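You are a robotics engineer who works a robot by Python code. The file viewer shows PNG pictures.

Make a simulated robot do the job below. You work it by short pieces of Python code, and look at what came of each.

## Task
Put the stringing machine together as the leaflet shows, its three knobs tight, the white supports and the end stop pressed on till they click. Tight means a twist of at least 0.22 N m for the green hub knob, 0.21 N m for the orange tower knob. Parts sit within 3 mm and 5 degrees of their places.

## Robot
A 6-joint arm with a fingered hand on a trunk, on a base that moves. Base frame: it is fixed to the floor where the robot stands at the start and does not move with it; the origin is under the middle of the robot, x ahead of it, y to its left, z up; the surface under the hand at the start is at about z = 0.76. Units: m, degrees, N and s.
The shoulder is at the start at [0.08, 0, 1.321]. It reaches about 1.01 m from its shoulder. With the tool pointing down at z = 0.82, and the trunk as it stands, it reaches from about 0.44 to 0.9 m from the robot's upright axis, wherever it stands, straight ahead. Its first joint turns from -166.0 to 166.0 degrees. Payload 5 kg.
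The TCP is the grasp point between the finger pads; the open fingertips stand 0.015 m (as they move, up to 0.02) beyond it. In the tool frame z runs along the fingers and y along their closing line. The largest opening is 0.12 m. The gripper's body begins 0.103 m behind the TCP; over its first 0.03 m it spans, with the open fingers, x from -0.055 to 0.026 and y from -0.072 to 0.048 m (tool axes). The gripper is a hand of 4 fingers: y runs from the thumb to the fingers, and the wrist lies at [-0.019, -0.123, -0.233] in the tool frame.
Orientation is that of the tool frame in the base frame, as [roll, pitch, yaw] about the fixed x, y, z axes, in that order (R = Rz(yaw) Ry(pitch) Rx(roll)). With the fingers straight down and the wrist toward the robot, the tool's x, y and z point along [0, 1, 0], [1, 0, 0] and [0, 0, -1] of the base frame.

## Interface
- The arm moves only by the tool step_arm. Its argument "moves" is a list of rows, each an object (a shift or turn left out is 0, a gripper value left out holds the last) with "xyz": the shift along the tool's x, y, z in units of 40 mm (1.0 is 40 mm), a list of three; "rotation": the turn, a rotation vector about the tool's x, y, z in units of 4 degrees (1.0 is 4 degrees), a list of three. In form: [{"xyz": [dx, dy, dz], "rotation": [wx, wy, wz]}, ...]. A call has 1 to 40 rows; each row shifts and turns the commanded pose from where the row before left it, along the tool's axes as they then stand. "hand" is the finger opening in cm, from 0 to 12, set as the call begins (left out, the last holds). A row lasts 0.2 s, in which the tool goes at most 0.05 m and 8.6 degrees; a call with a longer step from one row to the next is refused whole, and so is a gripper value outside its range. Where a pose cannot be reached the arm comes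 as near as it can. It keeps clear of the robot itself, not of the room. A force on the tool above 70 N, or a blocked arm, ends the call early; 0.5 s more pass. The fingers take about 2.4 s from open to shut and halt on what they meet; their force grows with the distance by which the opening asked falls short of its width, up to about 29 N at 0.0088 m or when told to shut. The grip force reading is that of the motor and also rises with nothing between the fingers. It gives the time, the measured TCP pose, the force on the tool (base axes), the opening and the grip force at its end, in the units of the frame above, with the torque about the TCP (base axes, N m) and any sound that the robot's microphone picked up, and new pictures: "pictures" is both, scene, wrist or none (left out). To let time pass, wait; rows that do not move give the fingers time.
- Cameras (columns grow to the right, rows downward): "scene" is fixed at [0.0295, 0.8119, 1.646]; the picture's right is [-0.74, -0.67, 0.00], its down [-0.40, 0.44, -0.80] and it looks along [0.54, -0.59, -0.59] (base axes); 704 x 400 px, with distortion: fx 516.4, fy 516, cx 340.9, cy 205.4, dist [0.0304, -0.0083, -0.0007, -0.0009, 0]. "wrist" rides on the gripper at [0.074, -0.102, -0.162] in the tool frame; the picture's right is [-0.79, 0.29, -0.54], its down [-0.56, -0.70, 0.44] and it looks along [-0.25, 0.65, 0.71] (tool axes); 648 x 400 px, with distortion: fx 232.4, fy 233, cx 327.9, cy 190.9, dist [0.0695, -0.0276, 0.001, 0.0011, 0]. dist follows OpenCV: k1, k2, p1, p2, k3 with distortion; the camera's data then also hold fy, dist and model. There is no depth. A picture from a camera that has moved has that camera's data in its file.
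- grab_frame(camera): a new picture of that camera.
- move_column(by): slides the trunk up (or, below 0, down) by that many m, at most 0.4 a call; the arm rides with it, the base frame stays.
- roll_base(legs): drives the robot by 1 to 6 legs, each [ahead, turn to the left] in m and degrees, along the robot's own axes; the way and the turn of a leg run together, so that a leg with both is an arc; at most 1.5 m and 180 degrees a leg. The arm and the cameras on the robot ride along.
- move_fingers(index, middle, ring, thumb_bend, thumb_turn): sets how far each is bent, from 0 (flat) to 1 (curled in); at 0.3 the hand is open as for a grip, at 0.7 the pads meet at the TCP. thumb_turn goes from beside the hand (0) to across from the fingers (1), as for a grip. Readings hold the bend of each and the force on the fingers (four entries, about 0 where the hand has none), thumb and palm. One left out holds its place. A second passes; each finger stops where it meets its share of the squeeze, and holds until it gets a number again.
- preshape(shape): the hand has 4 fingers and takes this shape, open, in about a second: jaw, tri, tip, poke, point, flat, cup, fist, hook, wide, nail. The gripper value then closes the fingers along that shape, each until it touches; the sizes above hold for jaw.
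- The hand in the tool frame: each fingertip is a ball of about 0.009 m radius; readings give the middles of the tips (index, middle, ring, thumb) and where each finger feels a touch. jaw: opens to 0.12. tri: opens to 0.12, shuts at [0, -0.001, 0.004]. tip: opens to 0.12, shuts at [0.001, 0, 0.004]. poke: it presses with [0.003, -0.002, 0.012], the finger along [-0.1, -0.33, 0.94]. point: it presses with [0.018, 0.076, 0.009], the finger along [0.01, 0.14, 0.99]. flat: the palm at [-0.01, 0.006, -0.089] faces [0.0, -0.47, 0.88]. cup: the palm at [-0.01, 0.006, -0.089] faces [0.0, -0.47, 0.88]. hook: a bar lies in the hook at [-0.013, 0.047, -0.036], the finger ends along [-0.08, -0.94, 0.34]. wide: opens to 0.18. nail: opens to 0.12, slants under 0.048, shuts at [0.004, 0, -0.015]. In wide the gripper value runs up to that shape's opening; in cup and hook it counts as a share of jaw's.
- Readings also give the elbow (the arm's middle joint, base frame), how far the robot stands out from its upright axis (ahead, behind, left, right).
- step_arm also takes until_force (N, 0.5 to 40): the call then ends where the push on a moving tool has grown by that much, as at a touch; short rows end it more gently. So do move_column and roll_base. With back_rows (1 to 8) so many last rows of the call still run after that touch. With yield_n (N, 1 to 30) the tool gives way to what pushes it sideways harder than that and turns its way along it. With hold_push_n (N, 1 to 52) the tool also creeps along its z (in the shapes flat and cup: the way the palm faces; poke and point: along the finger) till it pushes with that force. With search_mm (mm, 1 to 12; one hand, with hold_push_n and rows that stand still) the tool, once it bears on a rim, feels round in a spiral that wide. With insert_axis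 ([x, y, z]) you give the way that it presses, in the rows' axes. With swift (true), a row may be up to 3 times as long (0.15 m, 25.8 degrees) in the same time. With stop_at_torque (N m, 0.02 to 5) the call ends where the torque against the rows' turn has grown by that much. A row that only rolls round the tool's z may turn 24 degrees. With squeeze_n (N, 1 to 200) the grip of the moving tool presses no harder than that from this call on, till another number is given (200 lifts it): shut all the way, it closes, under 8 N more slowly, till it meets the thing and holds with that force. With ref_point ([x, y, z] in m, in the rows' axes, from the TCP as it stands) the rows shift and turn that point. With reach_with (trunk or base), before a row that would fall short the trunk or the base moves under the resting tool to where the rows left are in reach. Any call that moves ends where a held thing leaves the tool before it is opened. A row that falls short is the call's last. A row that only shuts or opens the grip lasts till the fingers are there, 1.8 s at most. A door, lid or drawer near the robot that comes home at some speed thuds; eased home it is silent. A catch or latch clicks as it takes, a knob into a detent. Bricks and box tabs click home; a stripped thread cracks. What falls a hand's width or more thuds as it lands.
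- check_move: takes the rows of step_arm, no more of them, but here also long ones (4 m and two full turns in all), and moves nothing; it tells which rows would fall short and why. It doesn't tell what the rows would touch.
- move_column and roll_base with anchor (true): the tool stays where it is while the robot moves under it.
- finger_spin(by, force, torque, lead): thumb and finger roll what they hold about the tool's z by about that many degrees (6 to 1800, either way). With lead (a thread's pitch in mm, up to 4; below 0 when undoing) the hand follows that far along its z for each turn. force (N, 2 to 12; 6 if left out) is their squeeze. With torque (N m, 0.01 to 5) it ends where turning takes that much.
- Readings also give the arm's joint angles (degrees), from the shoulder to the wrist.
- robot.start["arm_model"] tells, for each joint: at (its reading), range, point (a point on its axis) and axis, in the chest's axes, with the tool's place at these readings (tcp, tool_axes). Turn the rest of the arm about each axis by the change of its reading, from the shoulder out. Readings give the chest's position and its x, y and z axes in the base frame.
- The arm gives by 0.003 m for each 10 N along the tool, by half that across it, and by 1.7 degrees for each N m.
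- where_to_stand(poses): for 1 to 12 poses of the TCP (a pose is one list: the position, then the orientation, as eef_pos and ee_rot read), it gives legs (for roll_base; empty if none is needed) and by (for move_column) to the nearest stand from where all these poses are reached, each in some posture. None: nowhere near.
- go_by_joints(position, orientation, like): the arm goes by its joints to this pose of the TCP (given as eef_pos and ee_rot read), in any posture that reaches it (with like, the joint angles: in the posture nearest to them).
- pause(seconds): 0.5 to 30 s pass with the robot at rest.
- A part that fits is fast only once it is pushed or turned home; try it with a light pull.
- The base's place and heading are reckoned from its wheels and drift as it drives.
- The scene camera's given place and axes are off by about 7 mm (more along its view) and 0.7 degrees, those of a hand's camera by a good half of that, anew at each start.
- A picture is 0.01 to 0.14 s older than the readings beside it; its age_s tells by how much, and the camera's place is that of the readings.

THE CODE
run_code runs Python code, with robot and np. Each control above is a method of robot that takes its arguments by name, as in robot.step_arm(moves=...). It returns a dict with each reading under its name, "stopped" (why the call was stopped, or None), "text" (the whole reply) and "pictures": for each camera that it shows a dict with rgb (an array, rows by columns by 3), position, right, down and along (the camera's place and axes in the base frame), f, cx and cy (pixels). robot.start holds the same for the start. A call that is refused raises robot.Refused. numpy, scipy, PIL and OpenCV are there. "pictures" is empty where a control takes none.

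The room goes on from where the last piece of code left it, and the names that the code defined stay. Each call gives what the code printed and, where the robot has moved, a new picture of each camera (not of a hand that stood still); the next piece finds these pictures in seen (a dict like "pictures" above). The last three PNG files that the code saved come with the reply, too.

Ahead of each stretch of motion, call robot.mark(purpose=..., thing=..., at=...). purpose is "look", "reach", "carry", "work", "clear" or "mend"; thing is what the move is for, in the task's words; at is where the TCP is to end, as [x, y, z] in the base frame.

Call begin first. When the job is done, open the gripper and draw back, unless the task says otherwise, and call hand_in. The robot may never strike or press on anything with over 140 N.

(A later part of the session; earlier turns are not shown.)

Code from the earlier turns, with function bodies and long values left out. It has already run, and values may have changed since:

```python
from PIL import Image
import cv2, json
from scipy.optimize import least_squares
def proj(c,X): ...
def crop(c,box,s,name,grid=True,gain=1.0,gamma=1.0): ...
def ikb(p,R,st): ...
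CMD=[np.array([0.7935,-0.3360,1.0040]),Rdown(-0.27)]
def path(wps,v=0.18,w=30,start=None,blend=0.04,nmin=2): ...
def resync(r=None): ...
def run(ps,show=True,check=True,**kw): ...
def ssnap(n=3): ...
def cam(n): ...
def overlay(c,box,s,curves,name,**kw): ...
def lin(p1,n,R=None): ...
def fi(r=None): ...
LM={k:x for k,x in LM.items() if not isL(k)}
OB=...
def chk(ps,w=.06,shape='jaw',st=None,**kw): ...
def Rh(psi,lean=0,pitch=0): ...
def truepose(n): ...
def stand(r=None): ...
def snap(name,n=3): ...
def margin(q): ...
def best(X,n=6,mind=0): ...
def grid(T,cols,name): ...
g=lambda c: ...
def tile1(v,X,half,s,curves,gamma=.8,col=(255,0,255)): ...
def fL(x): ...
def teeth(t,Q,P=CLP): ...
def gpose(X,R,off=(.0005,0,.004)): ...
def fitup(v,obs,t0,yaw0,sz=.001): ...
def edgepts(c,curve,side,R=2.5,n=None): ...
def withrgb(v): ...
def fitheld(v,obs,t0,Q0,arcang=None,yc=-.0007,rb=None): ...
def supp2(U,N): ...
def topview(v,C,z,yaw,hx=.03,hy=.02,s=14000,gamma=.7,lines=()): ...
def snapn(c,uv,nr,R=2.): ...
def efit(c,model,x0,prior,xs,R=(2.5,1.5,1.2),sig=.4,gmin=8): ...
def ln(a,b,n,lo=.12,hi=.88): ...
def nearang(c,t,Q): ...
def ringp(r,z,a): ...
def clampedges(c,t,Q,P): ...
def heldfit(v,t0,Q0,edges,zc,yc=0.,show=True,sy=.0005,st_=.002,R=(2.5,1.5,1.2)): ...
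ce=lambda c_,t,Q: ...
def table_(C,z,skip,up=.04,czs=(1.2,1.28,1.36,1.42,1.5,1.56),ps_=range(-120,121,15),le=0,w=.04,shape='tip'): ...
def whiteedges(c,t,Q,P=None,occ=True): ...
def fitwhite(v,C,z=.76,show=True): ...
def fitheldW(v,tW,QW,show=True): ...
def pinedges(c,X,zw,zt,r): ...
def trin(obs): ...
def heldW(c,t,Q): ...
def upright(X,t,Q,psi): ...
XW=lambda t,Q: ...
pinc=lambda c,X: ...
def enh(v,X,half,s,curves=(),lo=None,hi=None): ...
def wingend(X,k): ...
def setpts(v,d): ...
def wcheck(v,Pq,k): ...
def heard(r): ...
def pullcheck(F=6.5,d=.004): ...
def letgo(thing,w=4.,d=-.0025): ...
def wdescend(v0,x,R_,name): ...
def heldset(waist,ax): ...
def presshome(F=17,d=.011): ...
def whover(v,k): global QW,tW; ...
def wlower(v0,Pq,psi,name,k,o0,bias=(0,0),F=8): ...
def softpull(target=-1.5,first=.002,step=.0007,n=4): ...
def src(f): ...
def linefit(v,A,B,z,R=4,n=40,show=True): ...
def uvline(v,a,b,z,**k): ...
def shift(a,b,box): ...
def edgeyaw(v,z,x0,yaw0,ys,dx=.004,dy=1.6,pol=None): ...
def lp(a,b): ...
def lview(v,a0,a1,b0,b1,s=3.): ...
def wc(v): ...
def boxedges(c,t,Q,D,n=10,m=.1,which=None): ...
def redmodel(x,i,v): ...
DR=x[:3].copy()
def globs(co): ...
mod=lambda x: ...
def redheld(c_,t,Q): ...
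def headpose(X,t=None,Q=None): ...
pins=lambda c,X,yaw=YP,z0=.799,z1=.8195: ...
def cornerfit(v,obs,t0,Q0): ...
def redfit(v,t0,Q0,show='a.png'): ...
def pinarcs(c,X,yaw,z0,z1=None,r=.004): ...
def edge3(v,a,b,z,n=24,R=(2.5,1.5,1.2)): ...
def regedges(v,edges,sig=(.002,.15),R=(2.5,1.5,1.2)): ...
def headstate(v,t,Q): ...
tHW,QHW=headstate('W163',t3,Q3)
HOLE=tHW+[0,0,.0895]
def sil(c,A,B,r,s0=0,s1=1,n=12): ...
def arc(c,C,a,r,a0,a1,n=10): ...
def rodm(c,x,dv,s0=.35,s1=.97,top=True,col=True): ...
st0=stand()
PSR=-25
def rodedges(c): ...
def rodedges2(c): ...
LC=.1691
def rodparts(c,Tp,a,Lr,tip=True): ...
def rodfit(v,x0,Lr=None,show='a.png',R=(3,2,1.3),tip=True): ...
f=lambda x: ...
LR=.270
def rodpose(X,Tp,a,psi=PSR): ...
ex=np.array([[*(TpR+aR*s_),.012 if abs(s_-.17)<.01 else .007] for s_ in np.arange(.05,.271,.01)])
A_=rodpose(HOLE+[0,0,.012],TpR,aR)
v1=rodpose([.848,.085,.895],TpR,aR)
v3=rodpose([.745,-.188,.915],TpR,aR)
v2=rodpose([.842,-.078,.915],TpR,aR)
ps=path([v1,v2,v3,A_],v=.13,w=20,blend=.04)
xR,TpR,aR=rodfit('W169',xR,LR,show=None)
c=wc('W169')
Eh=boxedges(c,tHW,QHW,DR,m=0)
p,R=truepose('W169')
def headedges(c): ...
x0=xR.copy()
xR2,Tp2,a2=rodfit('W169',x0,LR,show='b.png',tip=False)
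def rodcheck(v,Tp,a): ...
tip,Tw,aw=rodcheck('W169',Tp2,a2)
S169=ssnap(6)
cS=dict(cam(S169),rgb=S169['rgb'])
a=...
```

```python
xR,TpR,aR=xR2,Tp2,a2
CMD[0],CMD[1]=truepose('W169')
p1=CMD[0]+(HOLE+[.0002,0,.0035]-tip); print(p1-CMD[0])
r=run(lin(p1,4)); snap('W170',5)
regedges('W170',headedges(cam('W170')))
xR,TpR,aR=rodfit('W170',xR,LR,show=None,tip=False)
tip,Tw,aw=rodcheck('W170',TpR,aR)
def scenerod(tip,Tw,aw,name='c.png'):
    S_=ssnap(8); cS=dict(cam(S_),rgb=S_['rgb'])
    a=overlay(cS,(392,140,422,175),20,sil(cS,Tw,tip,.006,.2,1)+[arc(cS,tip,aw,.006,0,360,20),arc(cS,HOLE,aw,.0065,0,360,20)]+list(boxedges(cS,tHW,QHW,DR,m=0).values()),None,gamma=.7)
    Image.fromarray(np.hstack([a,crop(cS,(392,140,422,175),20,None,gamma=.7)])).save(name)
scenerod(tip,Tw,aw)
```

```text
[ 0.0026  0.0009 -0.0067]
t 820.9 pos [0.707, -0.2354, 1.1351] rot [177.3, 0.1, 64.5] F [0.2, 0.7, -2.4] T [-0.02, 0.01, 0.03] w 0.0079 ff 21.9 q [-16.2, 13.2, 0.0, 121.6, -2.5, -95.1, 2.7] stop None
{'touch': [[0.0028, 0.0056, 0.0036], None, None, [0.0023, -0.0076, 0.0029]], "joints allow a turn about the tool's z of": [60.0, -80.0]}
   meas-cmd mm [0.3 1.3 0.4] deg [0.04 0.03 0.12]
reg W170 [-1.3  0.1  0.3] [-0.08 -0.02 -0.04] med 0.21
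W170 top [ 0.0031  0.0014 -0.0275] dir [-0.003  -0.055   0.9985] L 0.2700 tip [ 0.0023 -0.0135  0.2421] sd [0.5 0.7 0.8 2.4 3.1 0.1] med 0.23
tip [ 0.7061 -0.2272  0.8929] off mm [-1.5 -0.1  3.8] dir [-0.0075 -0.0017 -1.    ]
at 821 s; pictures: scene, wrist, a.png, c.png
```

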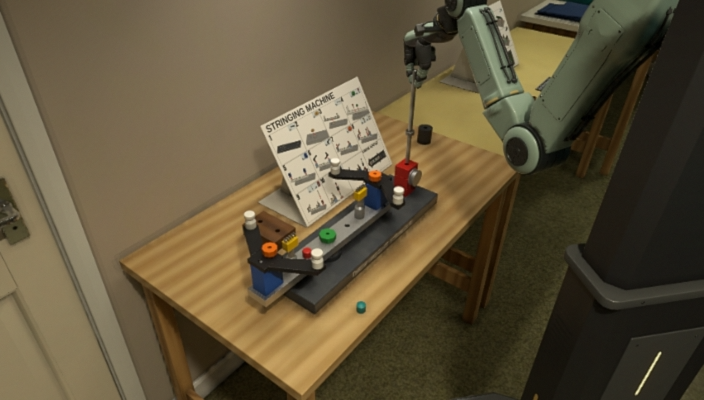

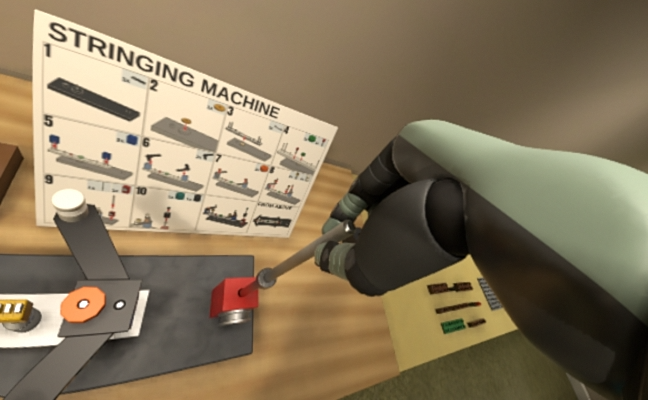

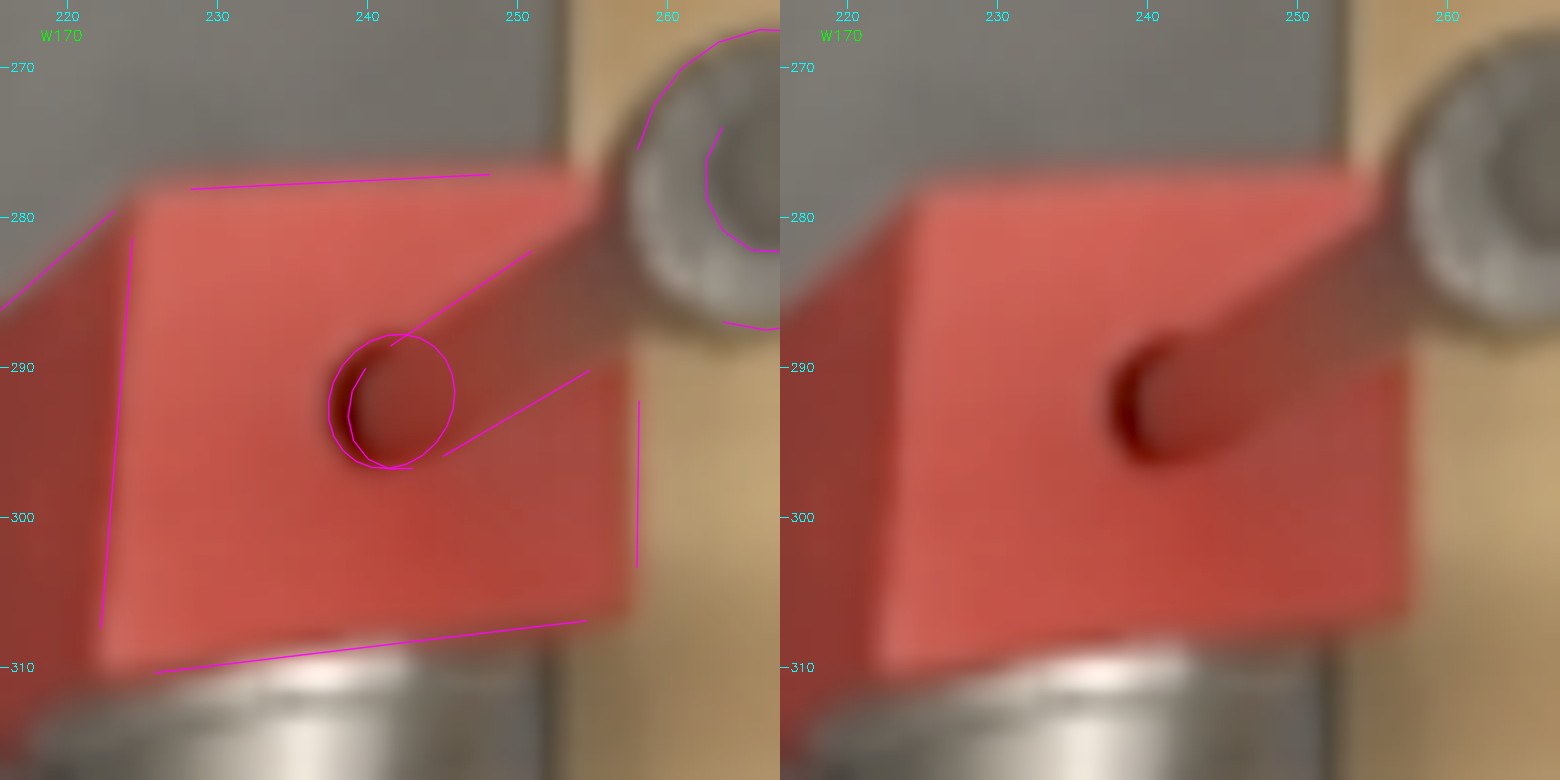

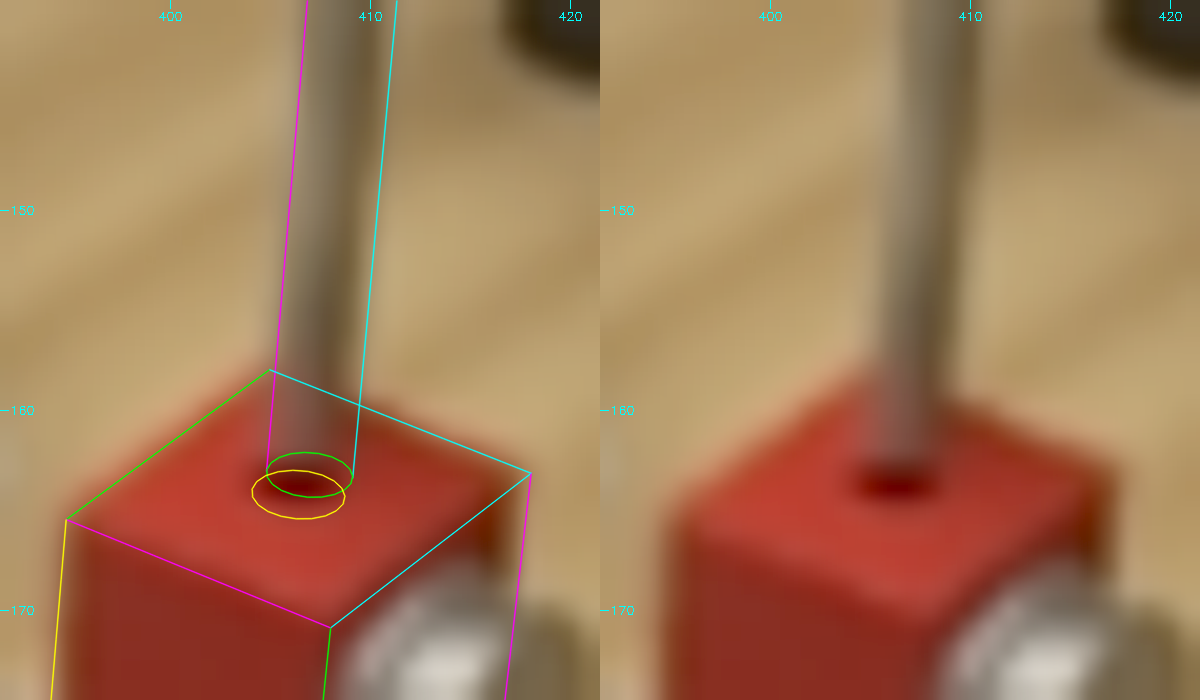

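```python
CMD[0],CMD[1]=truepose('W170'); R1=CMD[1].copy()
p1=CMD[0]+[.0012,.0003,-.0005]
ps=lin(p1,2)+[(p1,R1)]+[(p1-[0,0,d_],R1) for d_ in list(np.arange(.002,.0101,.002))+list(np.arange(.014,.051,.004))]
r=run(ps,until_force=5); fi(); snap('W171',5)
regedges('W171',headedges(cam('W171')))
xR3,Tp3,a3=rodfit('W171',xR,LR,show=None,tip=False)
tip,Tw,aw=rodcheck('W171',Tp3,a3); scenerod(tip,Tw,aw)
```

```text
t 823.1 pos [0.7076, -0.2342, 1.1303] rot [177.3, 0.1, 64.5] F [0.2, -0.2, -0.9] T [0.01, 0.0, -0.01] w 0.008 ff 21.6 q [-16.3, 12.7, 0.0, 121.0, -2.6, -94.2, 2.8] stop stopped in row 9: the force on the tool changed by as much as was asked; the commanded pose now lies on the row's line, as far along as the tool got
{'touch': [[0.0039, 0.0052, 0.0039], None, None, [0.0022, -0.0077, 0.003]], "joints allow a turn about the tool's z of": [60.0, -80.0], 'stopped in row 9': "the force on the tool changed by as much as was asked; the commanded pose now lies on the row's line, as far along as the tool got"}
   tips [0.0021, 0.0111, 0.0052] [-0.0109, -0.0032, -0.0683] [-0.0001, -0.0129, 0.0029] forces [19.4, 0.0, 0.0, 0.1, 19.9, 0.0] bend [0.68, 1.0, 1.0, 0.67, 1.0]
reg W171 [-1.5  0.  -1.3] [-0.08 -0.02 -0.04] med 0.17
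W171 top [ 0.003   0.0015 -0.028 ] dir [ 0.0058 -0.0574  0.9983] L 0.2700 tip [ 0.0046 -0.014   0.2416] sd [0.5 0.7 0.8 2.4 3.2 0.1] med 0.21
tip [ 0.7073 -0.2239  0.8873] off mm [-0.3  3.2 -1.8] dir [-0.0061  0.0066 -1.    ]
at 823 s; pictures: scene, wrist, a.png, c.png
```

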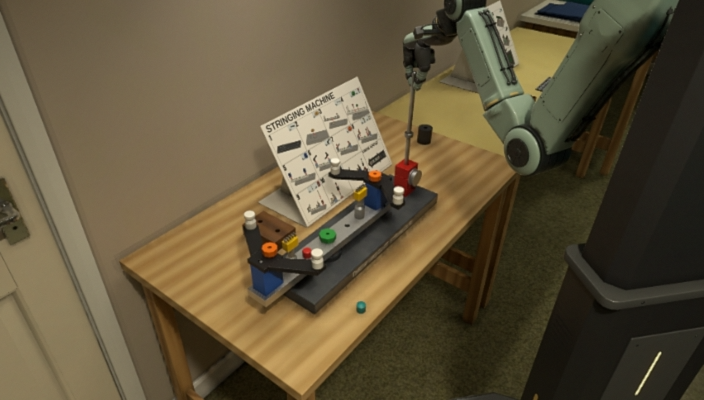

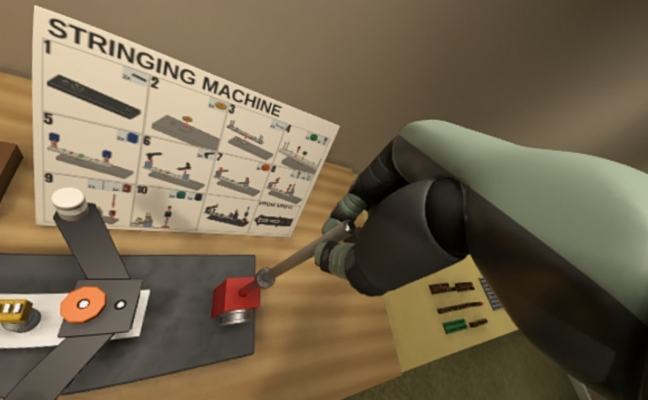

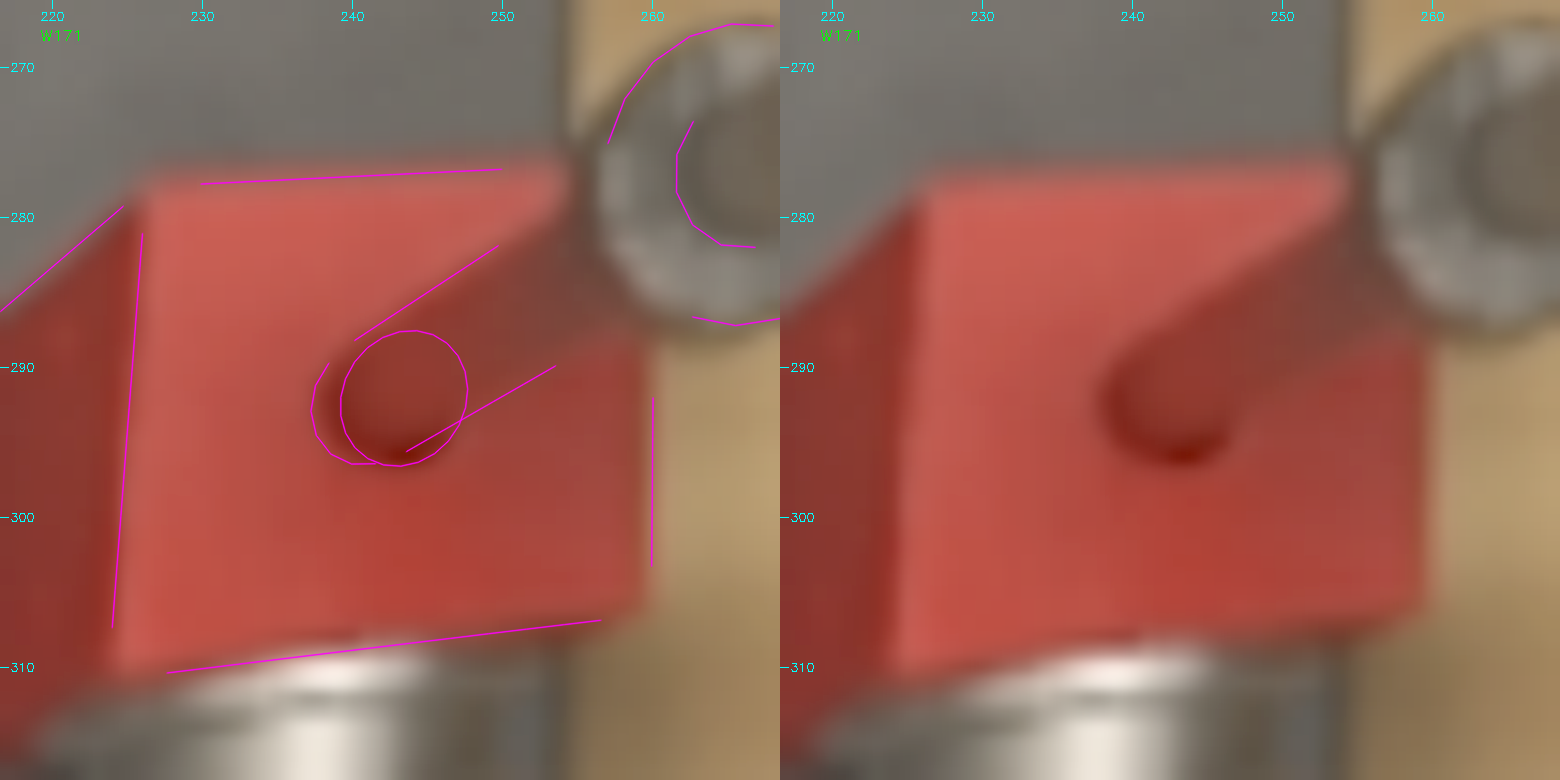

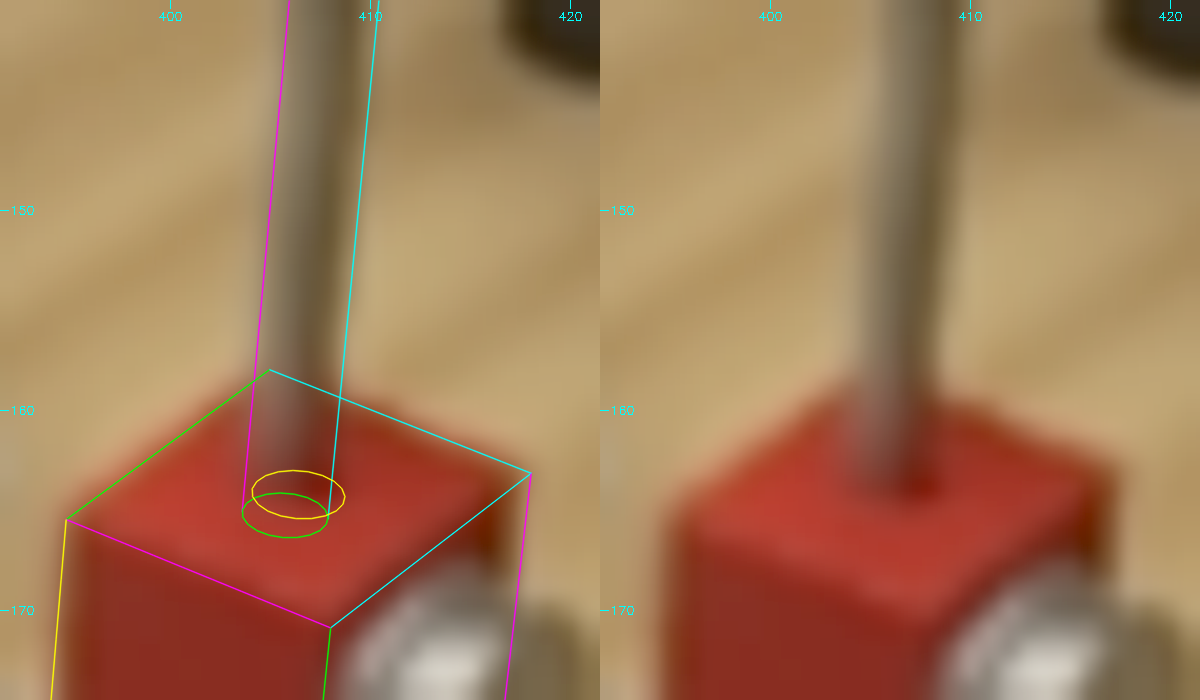

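```python
resync(); R1=CMD[1].copy()
p1=CMD[0]+[-.0007,-.0016,.002]
ps=lin(p1,2)+[(p1,R1)]+[(p1-[0,0,d_],R1) for d_ in list(np.arange(.001,.0061,.001))+[.008,.011]+list(np.arange(.015,.051,.004))]
r=run(ps,until_force=6); fi(); snap('W172',5)
regedges('W172',headedges(cam('W172')))
xR3,Tp3,a3=rodfit('W172',xR3,LR,show=None,tip=False)
tip,Tw,aw=rodcheck('W172',Tp3,a3); scenerod(tip,Tw,aw)
```

```text
t 827.4 pos [0.7074, -0.235, 1.1006] rot [177.3, 0.1, 64.5] F [0.3, -0.2, -1.0] T [-0.02, 0.03, 0.0] w 0.008 ff 22.0 q [-16.1, 10.3, 0.0, 118.4, -2.4, -89.1, 2.8] stop stopped in row 19: the force on the tool changed by as much as was asked; the commanded pose now lies on the row's line, as far along as the tool got
{'touch': [[0.003, 0.0051, 0.0038], None, None, [0.0022, -0.0058, 0.0022]], "joints allow a turn about the tool's z of": [70.0, -90.0], 'stopped in row 19': "the force on the tool changed by as much as was asked; the commanded pose now lies on the row's line, as far along as the tool got"}
   tips [0.0021, 0.0111, 0.0052] [-0.0109, -0.0032, -0.0683] [-0.0001, -0.0129, 0.0029] forces [19.5, 0.0, 0.0, 0.0, 19.9, 0.0] bend [0.68, 1.0, 1.0, 0.67, 1.0]
reg W172 [-0.4  0.3 -0.5] [-0.02 -0.   -0.03] med 0.19
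W172 top [ 0.0032  0.0015 -0.028 ] dir [ 0.0009 -0.0563  0.9984] L 0.2700 tip [ 0.0035 -0.0137  0.2416] sd [0.5 0.7 0.9 2.4 3.5 0.1] med 0.23
tip [ 0.707  -0.2267  0.8578] off mm [ -0.5   0.5 -31.3] dir [-0.0084  0.002  -1.    ]
at 827 s; pictures: scene, wrist, a.png, c.png
```

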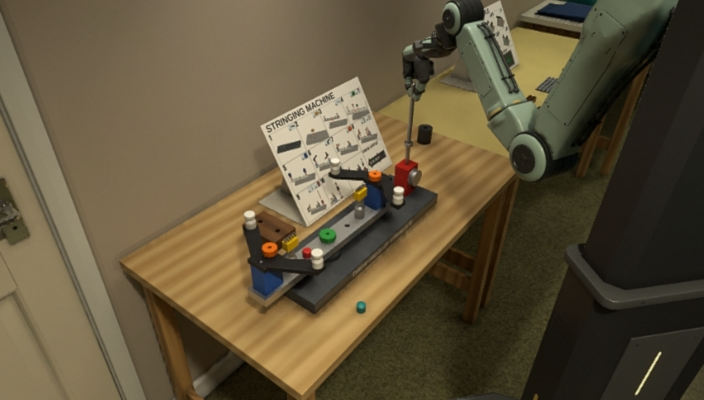

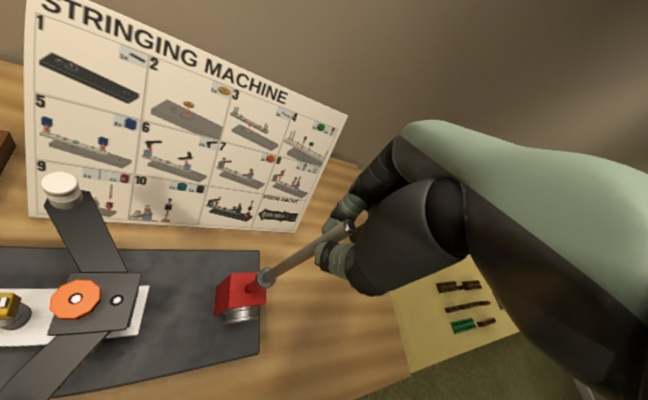

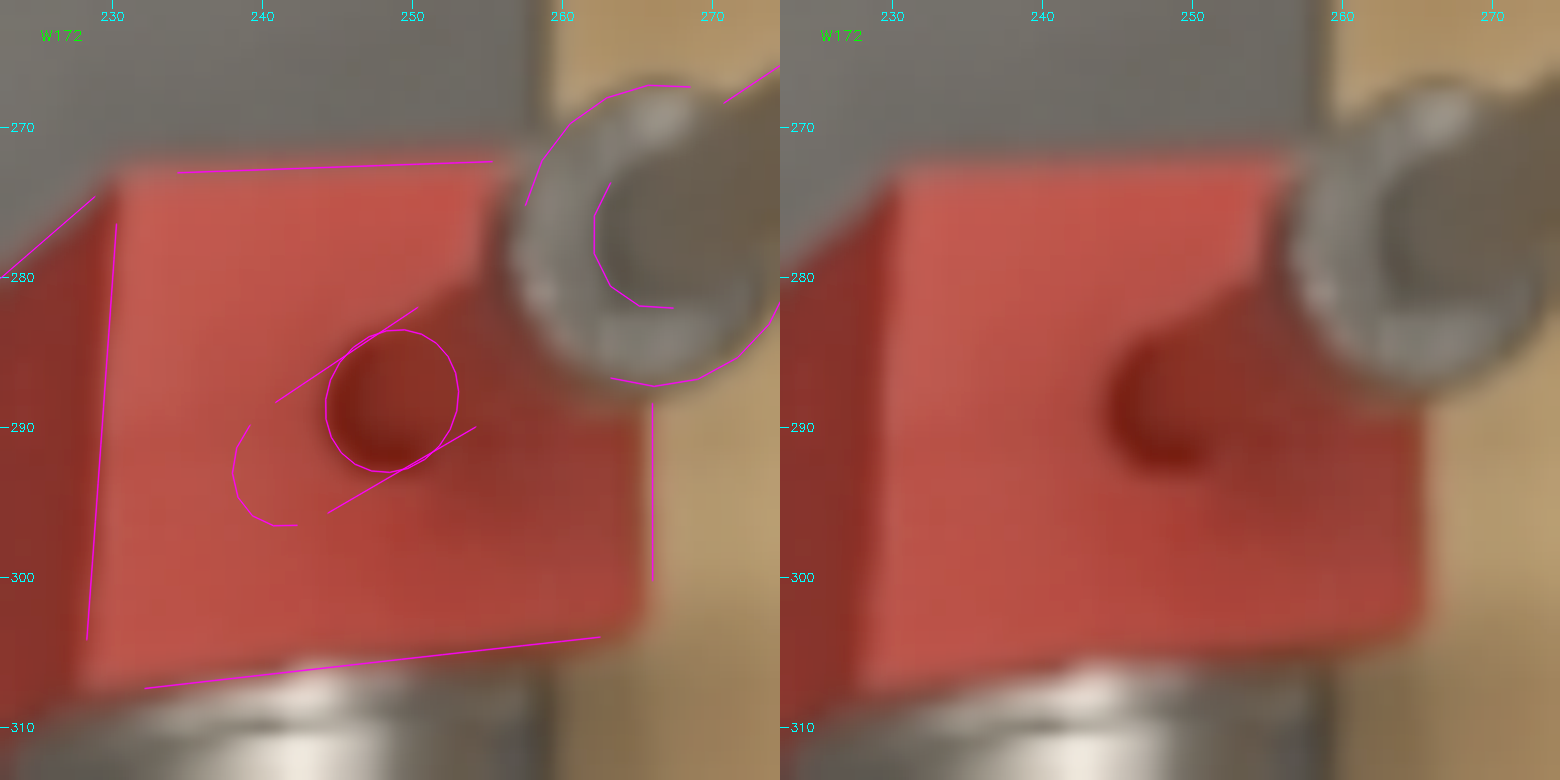

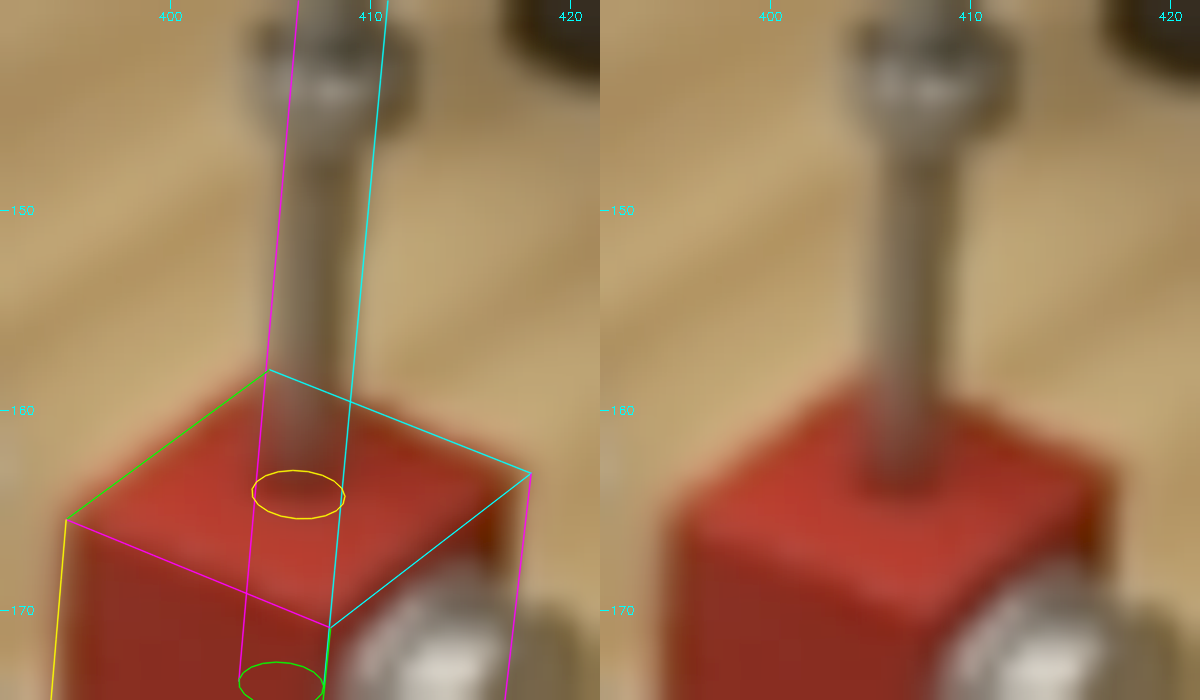

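```python
RODT=Tw.copy(); print('rod top',RODT)
WT=LM['wtop'].copy(); print(WT,[(d,v) for d,v,_ in best(WT,12)])
def wmodel(c,B,a,r,h,rh):
    "B base centre, a axis up"
    T_=B+a*h
    return sil(c,B,T_,r,.15,.85,6)+[arc(c,T_-a*.0008,a,r,100,260,12),arc(c,B+a*.0008,a,r,-75,75,10),arc(c,T_,a,rh,0,335,12)]
UP=np.array([0,0,1.])
T_=[]
for v in ('W101','W102','W146','W148','W158','W163'):
    c=wc(v); dd=np.linalg.norm(WT-c['position']); hw=int(.05/dd*300)
    T_.append(cv2.resize(tile1(v,WT-[0,0,.025],hw,600/2/hw,wmodel(c,WT-[0,0,.054],UP,.022,.054,.007),gamma=.5),(600,600)))
grid(T_,3,'a.png')
```

```text
rod top [ 0.7093 -0.2272  1.1278]
[ 0.8683 -0.568   0.8142] [(0.333, 'W146'), (0.362, 'W148'), (0.385, 'W145'), (0.388, 'W90'), (0.388, 'W91'), (0.404, 'W89'), (0.504, 'W158'), (0.504, 'W159'), (0.504, 'W160'), (0.504, 'W161'), (0.504, 'W163'), (0.505, 'W164')]
at 827 s; pictures: a.png
```

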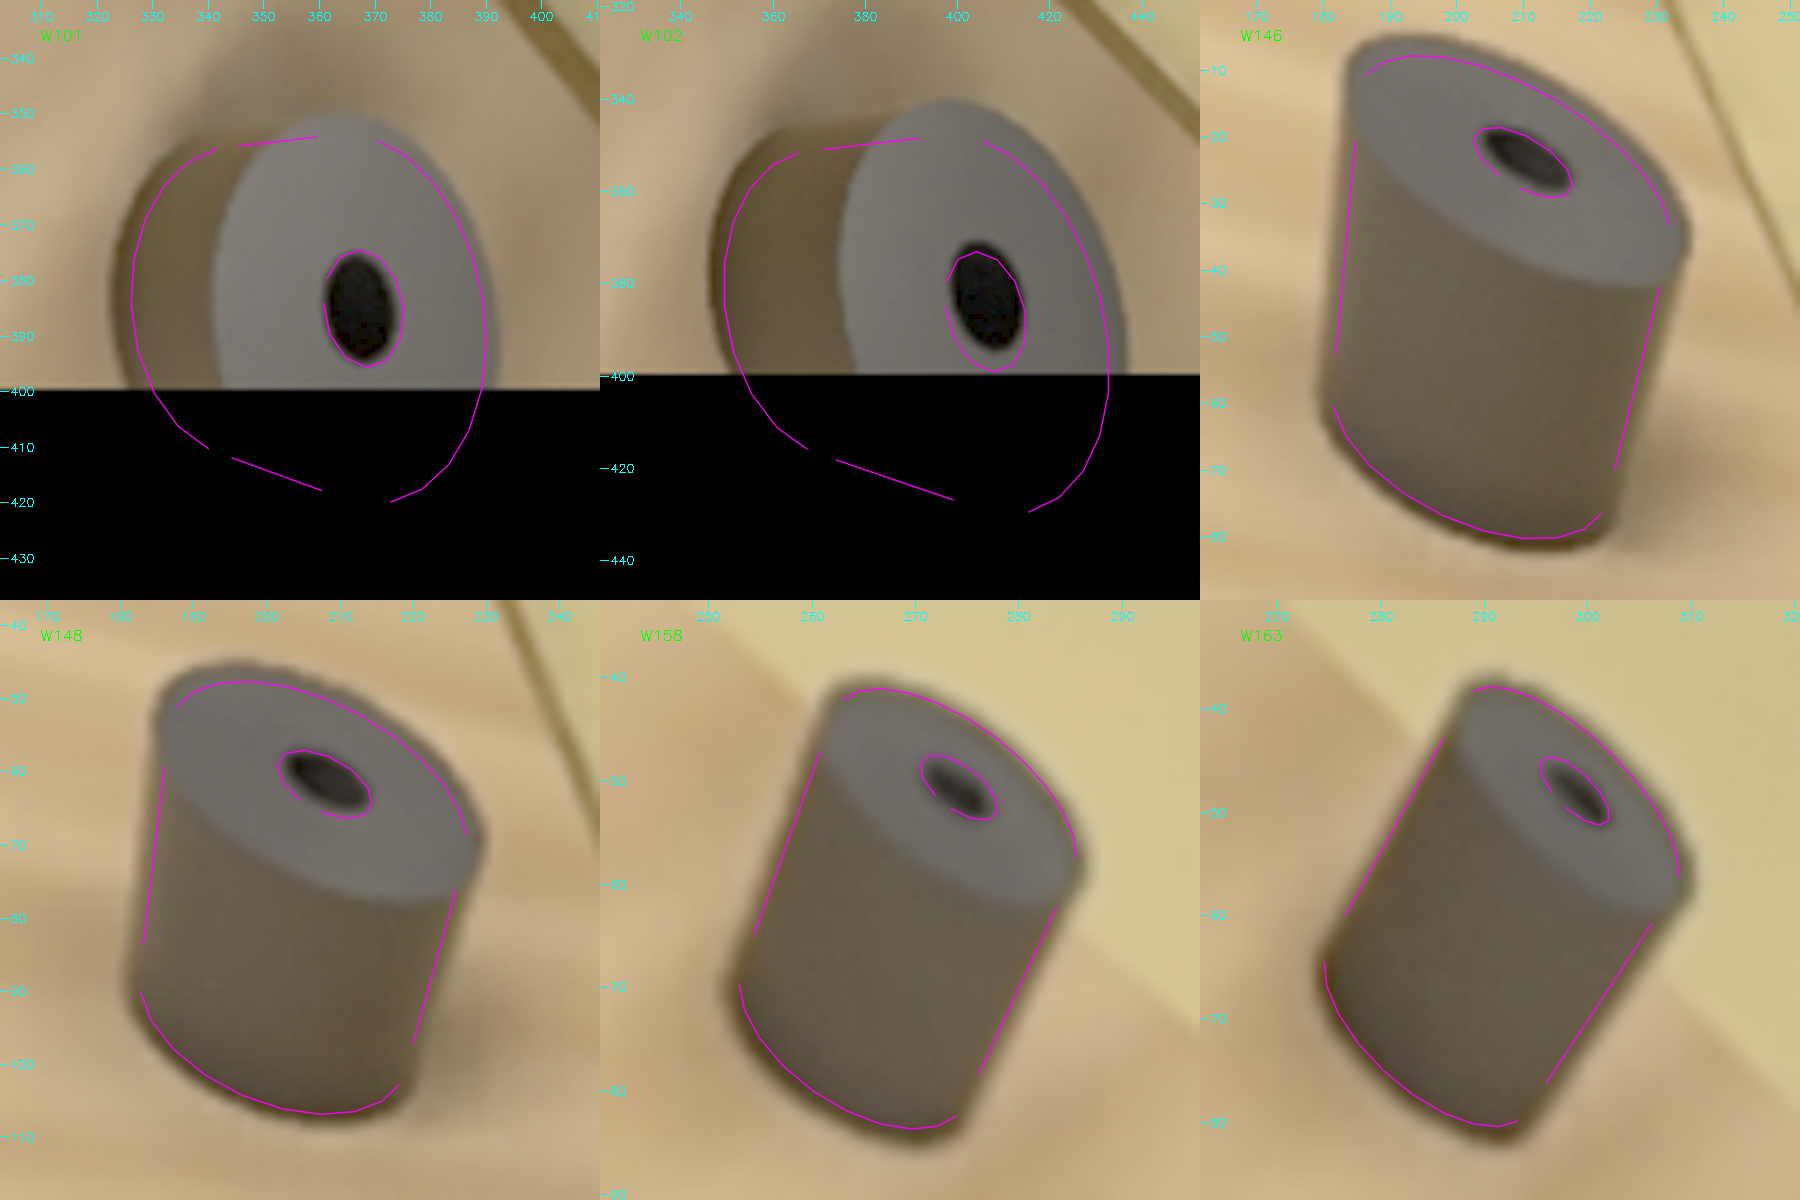

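```python
def wmodel(c,B,a,r,h,rh):
    T_=B+a*h
    return sil(c,B,T_,r,.15,.85,6)+[arc(c,T_,a,r,100,260,12),arc(c,B,a,r,-75,75,10),arc(c,T_,a,rh,0,335,12),arc(c,T_,a,r,-60,60,8)]
def multifit(views,model,x0,R=(3,2,1.3),sv=.0012):
    n=len(x0); x=np.r_[x0,np.zeros(3*len(views))]
    for R_ in R:
        dat=[]
        for i,v in enumerate(views):
            c=wc(v); U=[proj(c,e) for e in model(c,x,x[n+3*i:n+3+3*i])]; N=[]
            for u_ in U: tg=np.gradient(u_,axis=0); n_=np.c_[tg[:,1],-tg[:,0]]; N.append(n_/np.linalg.norm(n_,axis=1)[:,None])
            U,N=np.vstack(U),np.vstack(N); d,gg=snapn(c,U,N,R_); dat.append((c,U+d[:,None]*N,N,(gg>7)&(U[:,1]<395)&(U[:,1]>3)))
        f=lambda x:np.concatenate([w*((proj(c,np.vstack(model(c,x,x[n+3*i:n+3+3*i])))-E)*N).sum(1)/.3 for i,(c,E,N,w) in enumerate(dat)]+[x[n:]/sv])
        s=least_squares(f,x,x_scale=.001,loss='soft_l1'); x=s.x
    print(x[:n].round(4),(x[n:]*1e3).round(1).reshape(-1,3).tolist(),'med %.2f'%(np.median(abs(s.fun))*.3)); return x[:n],x[n:].reshape(-1,3)
xw,dv=multifit(['W101','W146','W148','W158','W163','W90'],lambda c,x,d:wmodel(c,np.array([x[0],x[1],.76])+d,UP,x[2],x[3],x[4]),[.8683,-.568,.024,.055,.0066])
WB=np.array([xw[0],xw[1],.76]); RW,HW,RHW=xw[2:]
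st0=stand(); print(st0)
for lean in (0,35):
  print('lean',lean)
  for nm,P,czs in (('pick',WB+[0,0,.03],(1.15,1.2,1.3,1.4)),('put hi',[*RODT[:2],1.17],(1.5,1.54,1.56)),('put lo',[*RODT[:2],.99],(1.5,1.54))):
    for cz in czs: print('  %-7s cz %.2f'%(nm,cz),[(ps_,round(margin(ikb(np.array(P),Rh(ps_,lean),(*st0[:3],cz))))) for ps_ in range(-120,31,15)])
```

```text
code305:5: RuntimeWarning: invalid value encountered in divide
  d=(w*ss[6:-6]).sum(1)/w.sum(1); return d,g_.max(1)
Traceback (most recent call last):
  File "code413", line 15, in <module>
    xw,dv=multifit(['W101','W146','W148','W158','W163','W90'],lambda c,x,d:wmodel(c,np.array([x[0],x[1],.76])+d,UP,x[2],x[3],x[4]),[.8683,-.568,.024,.055,.0066])
          ~~~~~~~~^^^^^^^^^^^^^^^^^^^^^^^^^^^^^^^^^^^^^^^^^^^^^^^^^^^^^^^^^^^^^^^^^^^^^^^^^^^^^^^^^^^^^^^^^^^^^^^^^^^^^^^^^^^^^^^^^^^^^^^^^^^^^^^^^^^^^^^^^^^^^^^
  File "code413", line 13, in multifit
    s=least_squares(f,x,x_scale=.001,loss='soft_l1'); x=s.x
ValueError: Residuals are not finite in the initial point.
at 827 s; pictures: none, as the robot has not moved
```

```python
_snapn0=snapn
def snapn(c,uv,nr,R=2.):
    with np.errstate(invalid='ignore'): d,g_=_snapn0(c,uv,nr,R)
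    bad=~np.isfinite(d); return np.where(bad,0,d),np.where(bad,0,g_)
xw,dv=multifit(['W101','W146','W148','W158','W163','W90'],lambda c,x,d:wmodel(c,np.array([x[0],x[1],.76])+d,UP,x[2],x[3],x[4]),[.8683,-.568,.024,.055,.0066])
WB=np.array([xw[0],xw[1],.76]); RW,HW,RHW=xw[2:]
st0=stand(); print(st0)
for lean in (0,35):
  print('lean',lean)
  for nm,P,czs in (('pick',WB+[0,0,.03],(1.15,1.2,1.3,1.4)),('put hi',[*RODT[:2],1.17],(1.5,1.54,1.56)),('put lo',[*RODT[:2],.99],(1.5,1.54))):
    for cz in czs: print('  %-7s cz %.2f'%(nm,cz),[(ps_,round(margin(ikb(np.array(P),Rh(ps_,lean),(*st0[:3],cz))))) for ps_ in range(-120,31,15)])
```

```text
[ 0.8683 -0.5681  0.0245  0.0547  0.0063] [[1.2, 1.6, 1.9], [-1.5, 0.2, 1.3], [-0.1, -0.0, 0.4], [0.1, -0.2, -1.5], [-0.8, -0.7, -1.0], [0.9, -0.3, -0.8]] med 0.11
(0.14312811165288755, 0.0029642558917954125, -37.40075109792998, 1.5396)
lean 0
  pick    cz 1.15 [(-120, -99), (-105, -99), (-90, -99), (-75, 11), (-60, 23), (-45, 25), (-30, 21), (-15, -99), (0, -99), (15, -99), (30, -99)]
  pick    cz 1.20 [(-120, -99), (-105, -99), (-90, -99), (-75, -99), (-60, 14), (-45, 18), (-30, 11), (-15, -99), (0, -99), (15, -99), (30, -99)]
  pick    cz 1.30 [(-120, -99), (-105, -99), (-90, -99), (-75, -99), (-60, -99), (-45, -99), (-30, -99), (-15, -99), (0, -99), (15, -99), (30, -99)]
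  pick    cz 1.40 [(-120, -99), (-105, -99), (-90, -99), (-75, -99), (-60, -99), (-45, -99), (-30, -99), (-15, -99), (0, -99), (15, -99), (30, -99)]
  put hi  cz 1.50 [(-120, -21), (-105, -15), (-90, -9), (-75, -4), (-60, 0), (-45, 3), (-30, 5), (-15, 5), (0, 4), (15, 2), (30, -1)]
  put hi  cz 1.54 [(-120, -18), (-105, -12), (-90, -5), (-75, 0), (-60, 5), (-45, 9), (-30, 11), (-15, 12), (0, 10), (15, 7), (30, 4)]
  put hi  cz 1.56 [(-120, -16), (-105, -10), (-90, -3), (-75, 3), (-60, 8), (-45, 12), (-30, 14), (-15, 15), (0, 13), (15, 10), (30, 6)]
  put lo  cz 1.50 [(-120, -3), (-105, 3), (-90, 10), (-75, 18), (-60, 25), (-45, 31), (-30, 34), (-15, 34), (0, 32), (15, 27), (30, 21)]
  put lo  cz 1.54 [(-120, 1), (-105, 8), (-90, 15), (-75, 23), (-60, 31), (-45, 37), (-30, 41), (-15, 41), (0, 38), (15, 33), (30, 26)]
lean 35
  pick    cz 1.15 [(-120, 37), (-105, 47), (-90, 50), (-75, 48), (-60, 39), (-45, 19), (-30, -99), (-15, -99), (0, -99), (15, -99), (30, -99)]
  pick    cz 1.20 [(-120, 30), (-105, 41), (-90, 45), (-75, 42), (-60, 32), (-45, -99), (-30, -99), (-15, -99), (0, -99), (15, -99), (30, -99)]
  pick    cz 1.30 [(-120, -99), (-105, 20), (-90, 26), (-75, 22), (-60, -99), (-45, -99), (-30, -99), (-15, -99), (0, -99), (15, -99), (30, -99)]
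  pick    cz 1.40 [(-120, -99), (-105, -99), (-90, -99), (-75, -99), (-60, -99), (-45, -99), (-30, -99), (-15, -99), (0, -99), (15, -99), (30, -99)]
  put hi  cz 1.50 [(-120, 1), (-105, 8), (-90, 15), (-75, 14), (-60, 15), (-45, 18), (-30, 17), (-15, 12), (0, 7), (15, 1), (30, -6)]
  put hi  cz 1.54 [(-120, 5), (-105, 13), (-90, 20), (-75, 17), (-60, 18), (-45, 22), (-30, 23), (-15, 17), (0, 10), (15, 4), (30, -3)]
  put hi  cz 1.56 [(-120, 7), (-105, 16), (-90, 21), (-75, 19), (-60, 20), (-45, 23), (-30, 26), (-15, 19), (0, 12), (15, 5), (30, -1)]
  put lo  cz 1.50 [(-120, 19), (-105, 31), (-90, 27), (-75, 25), (-60, 28), (-45, 37), (-30, 42), (-15, 33), (0, 24), (15, 17), (30, 10)]
  put lo  cz 1.54 [(-120, 23), (-105, 31), (-90, 25), (-75, 23), (-60, 26), (-45, 35), (-30, 48), (-15, 38), (0, 29), (15, 21), (30, 15)]
at 827 s; pictures: none, as the robot has not moved
```

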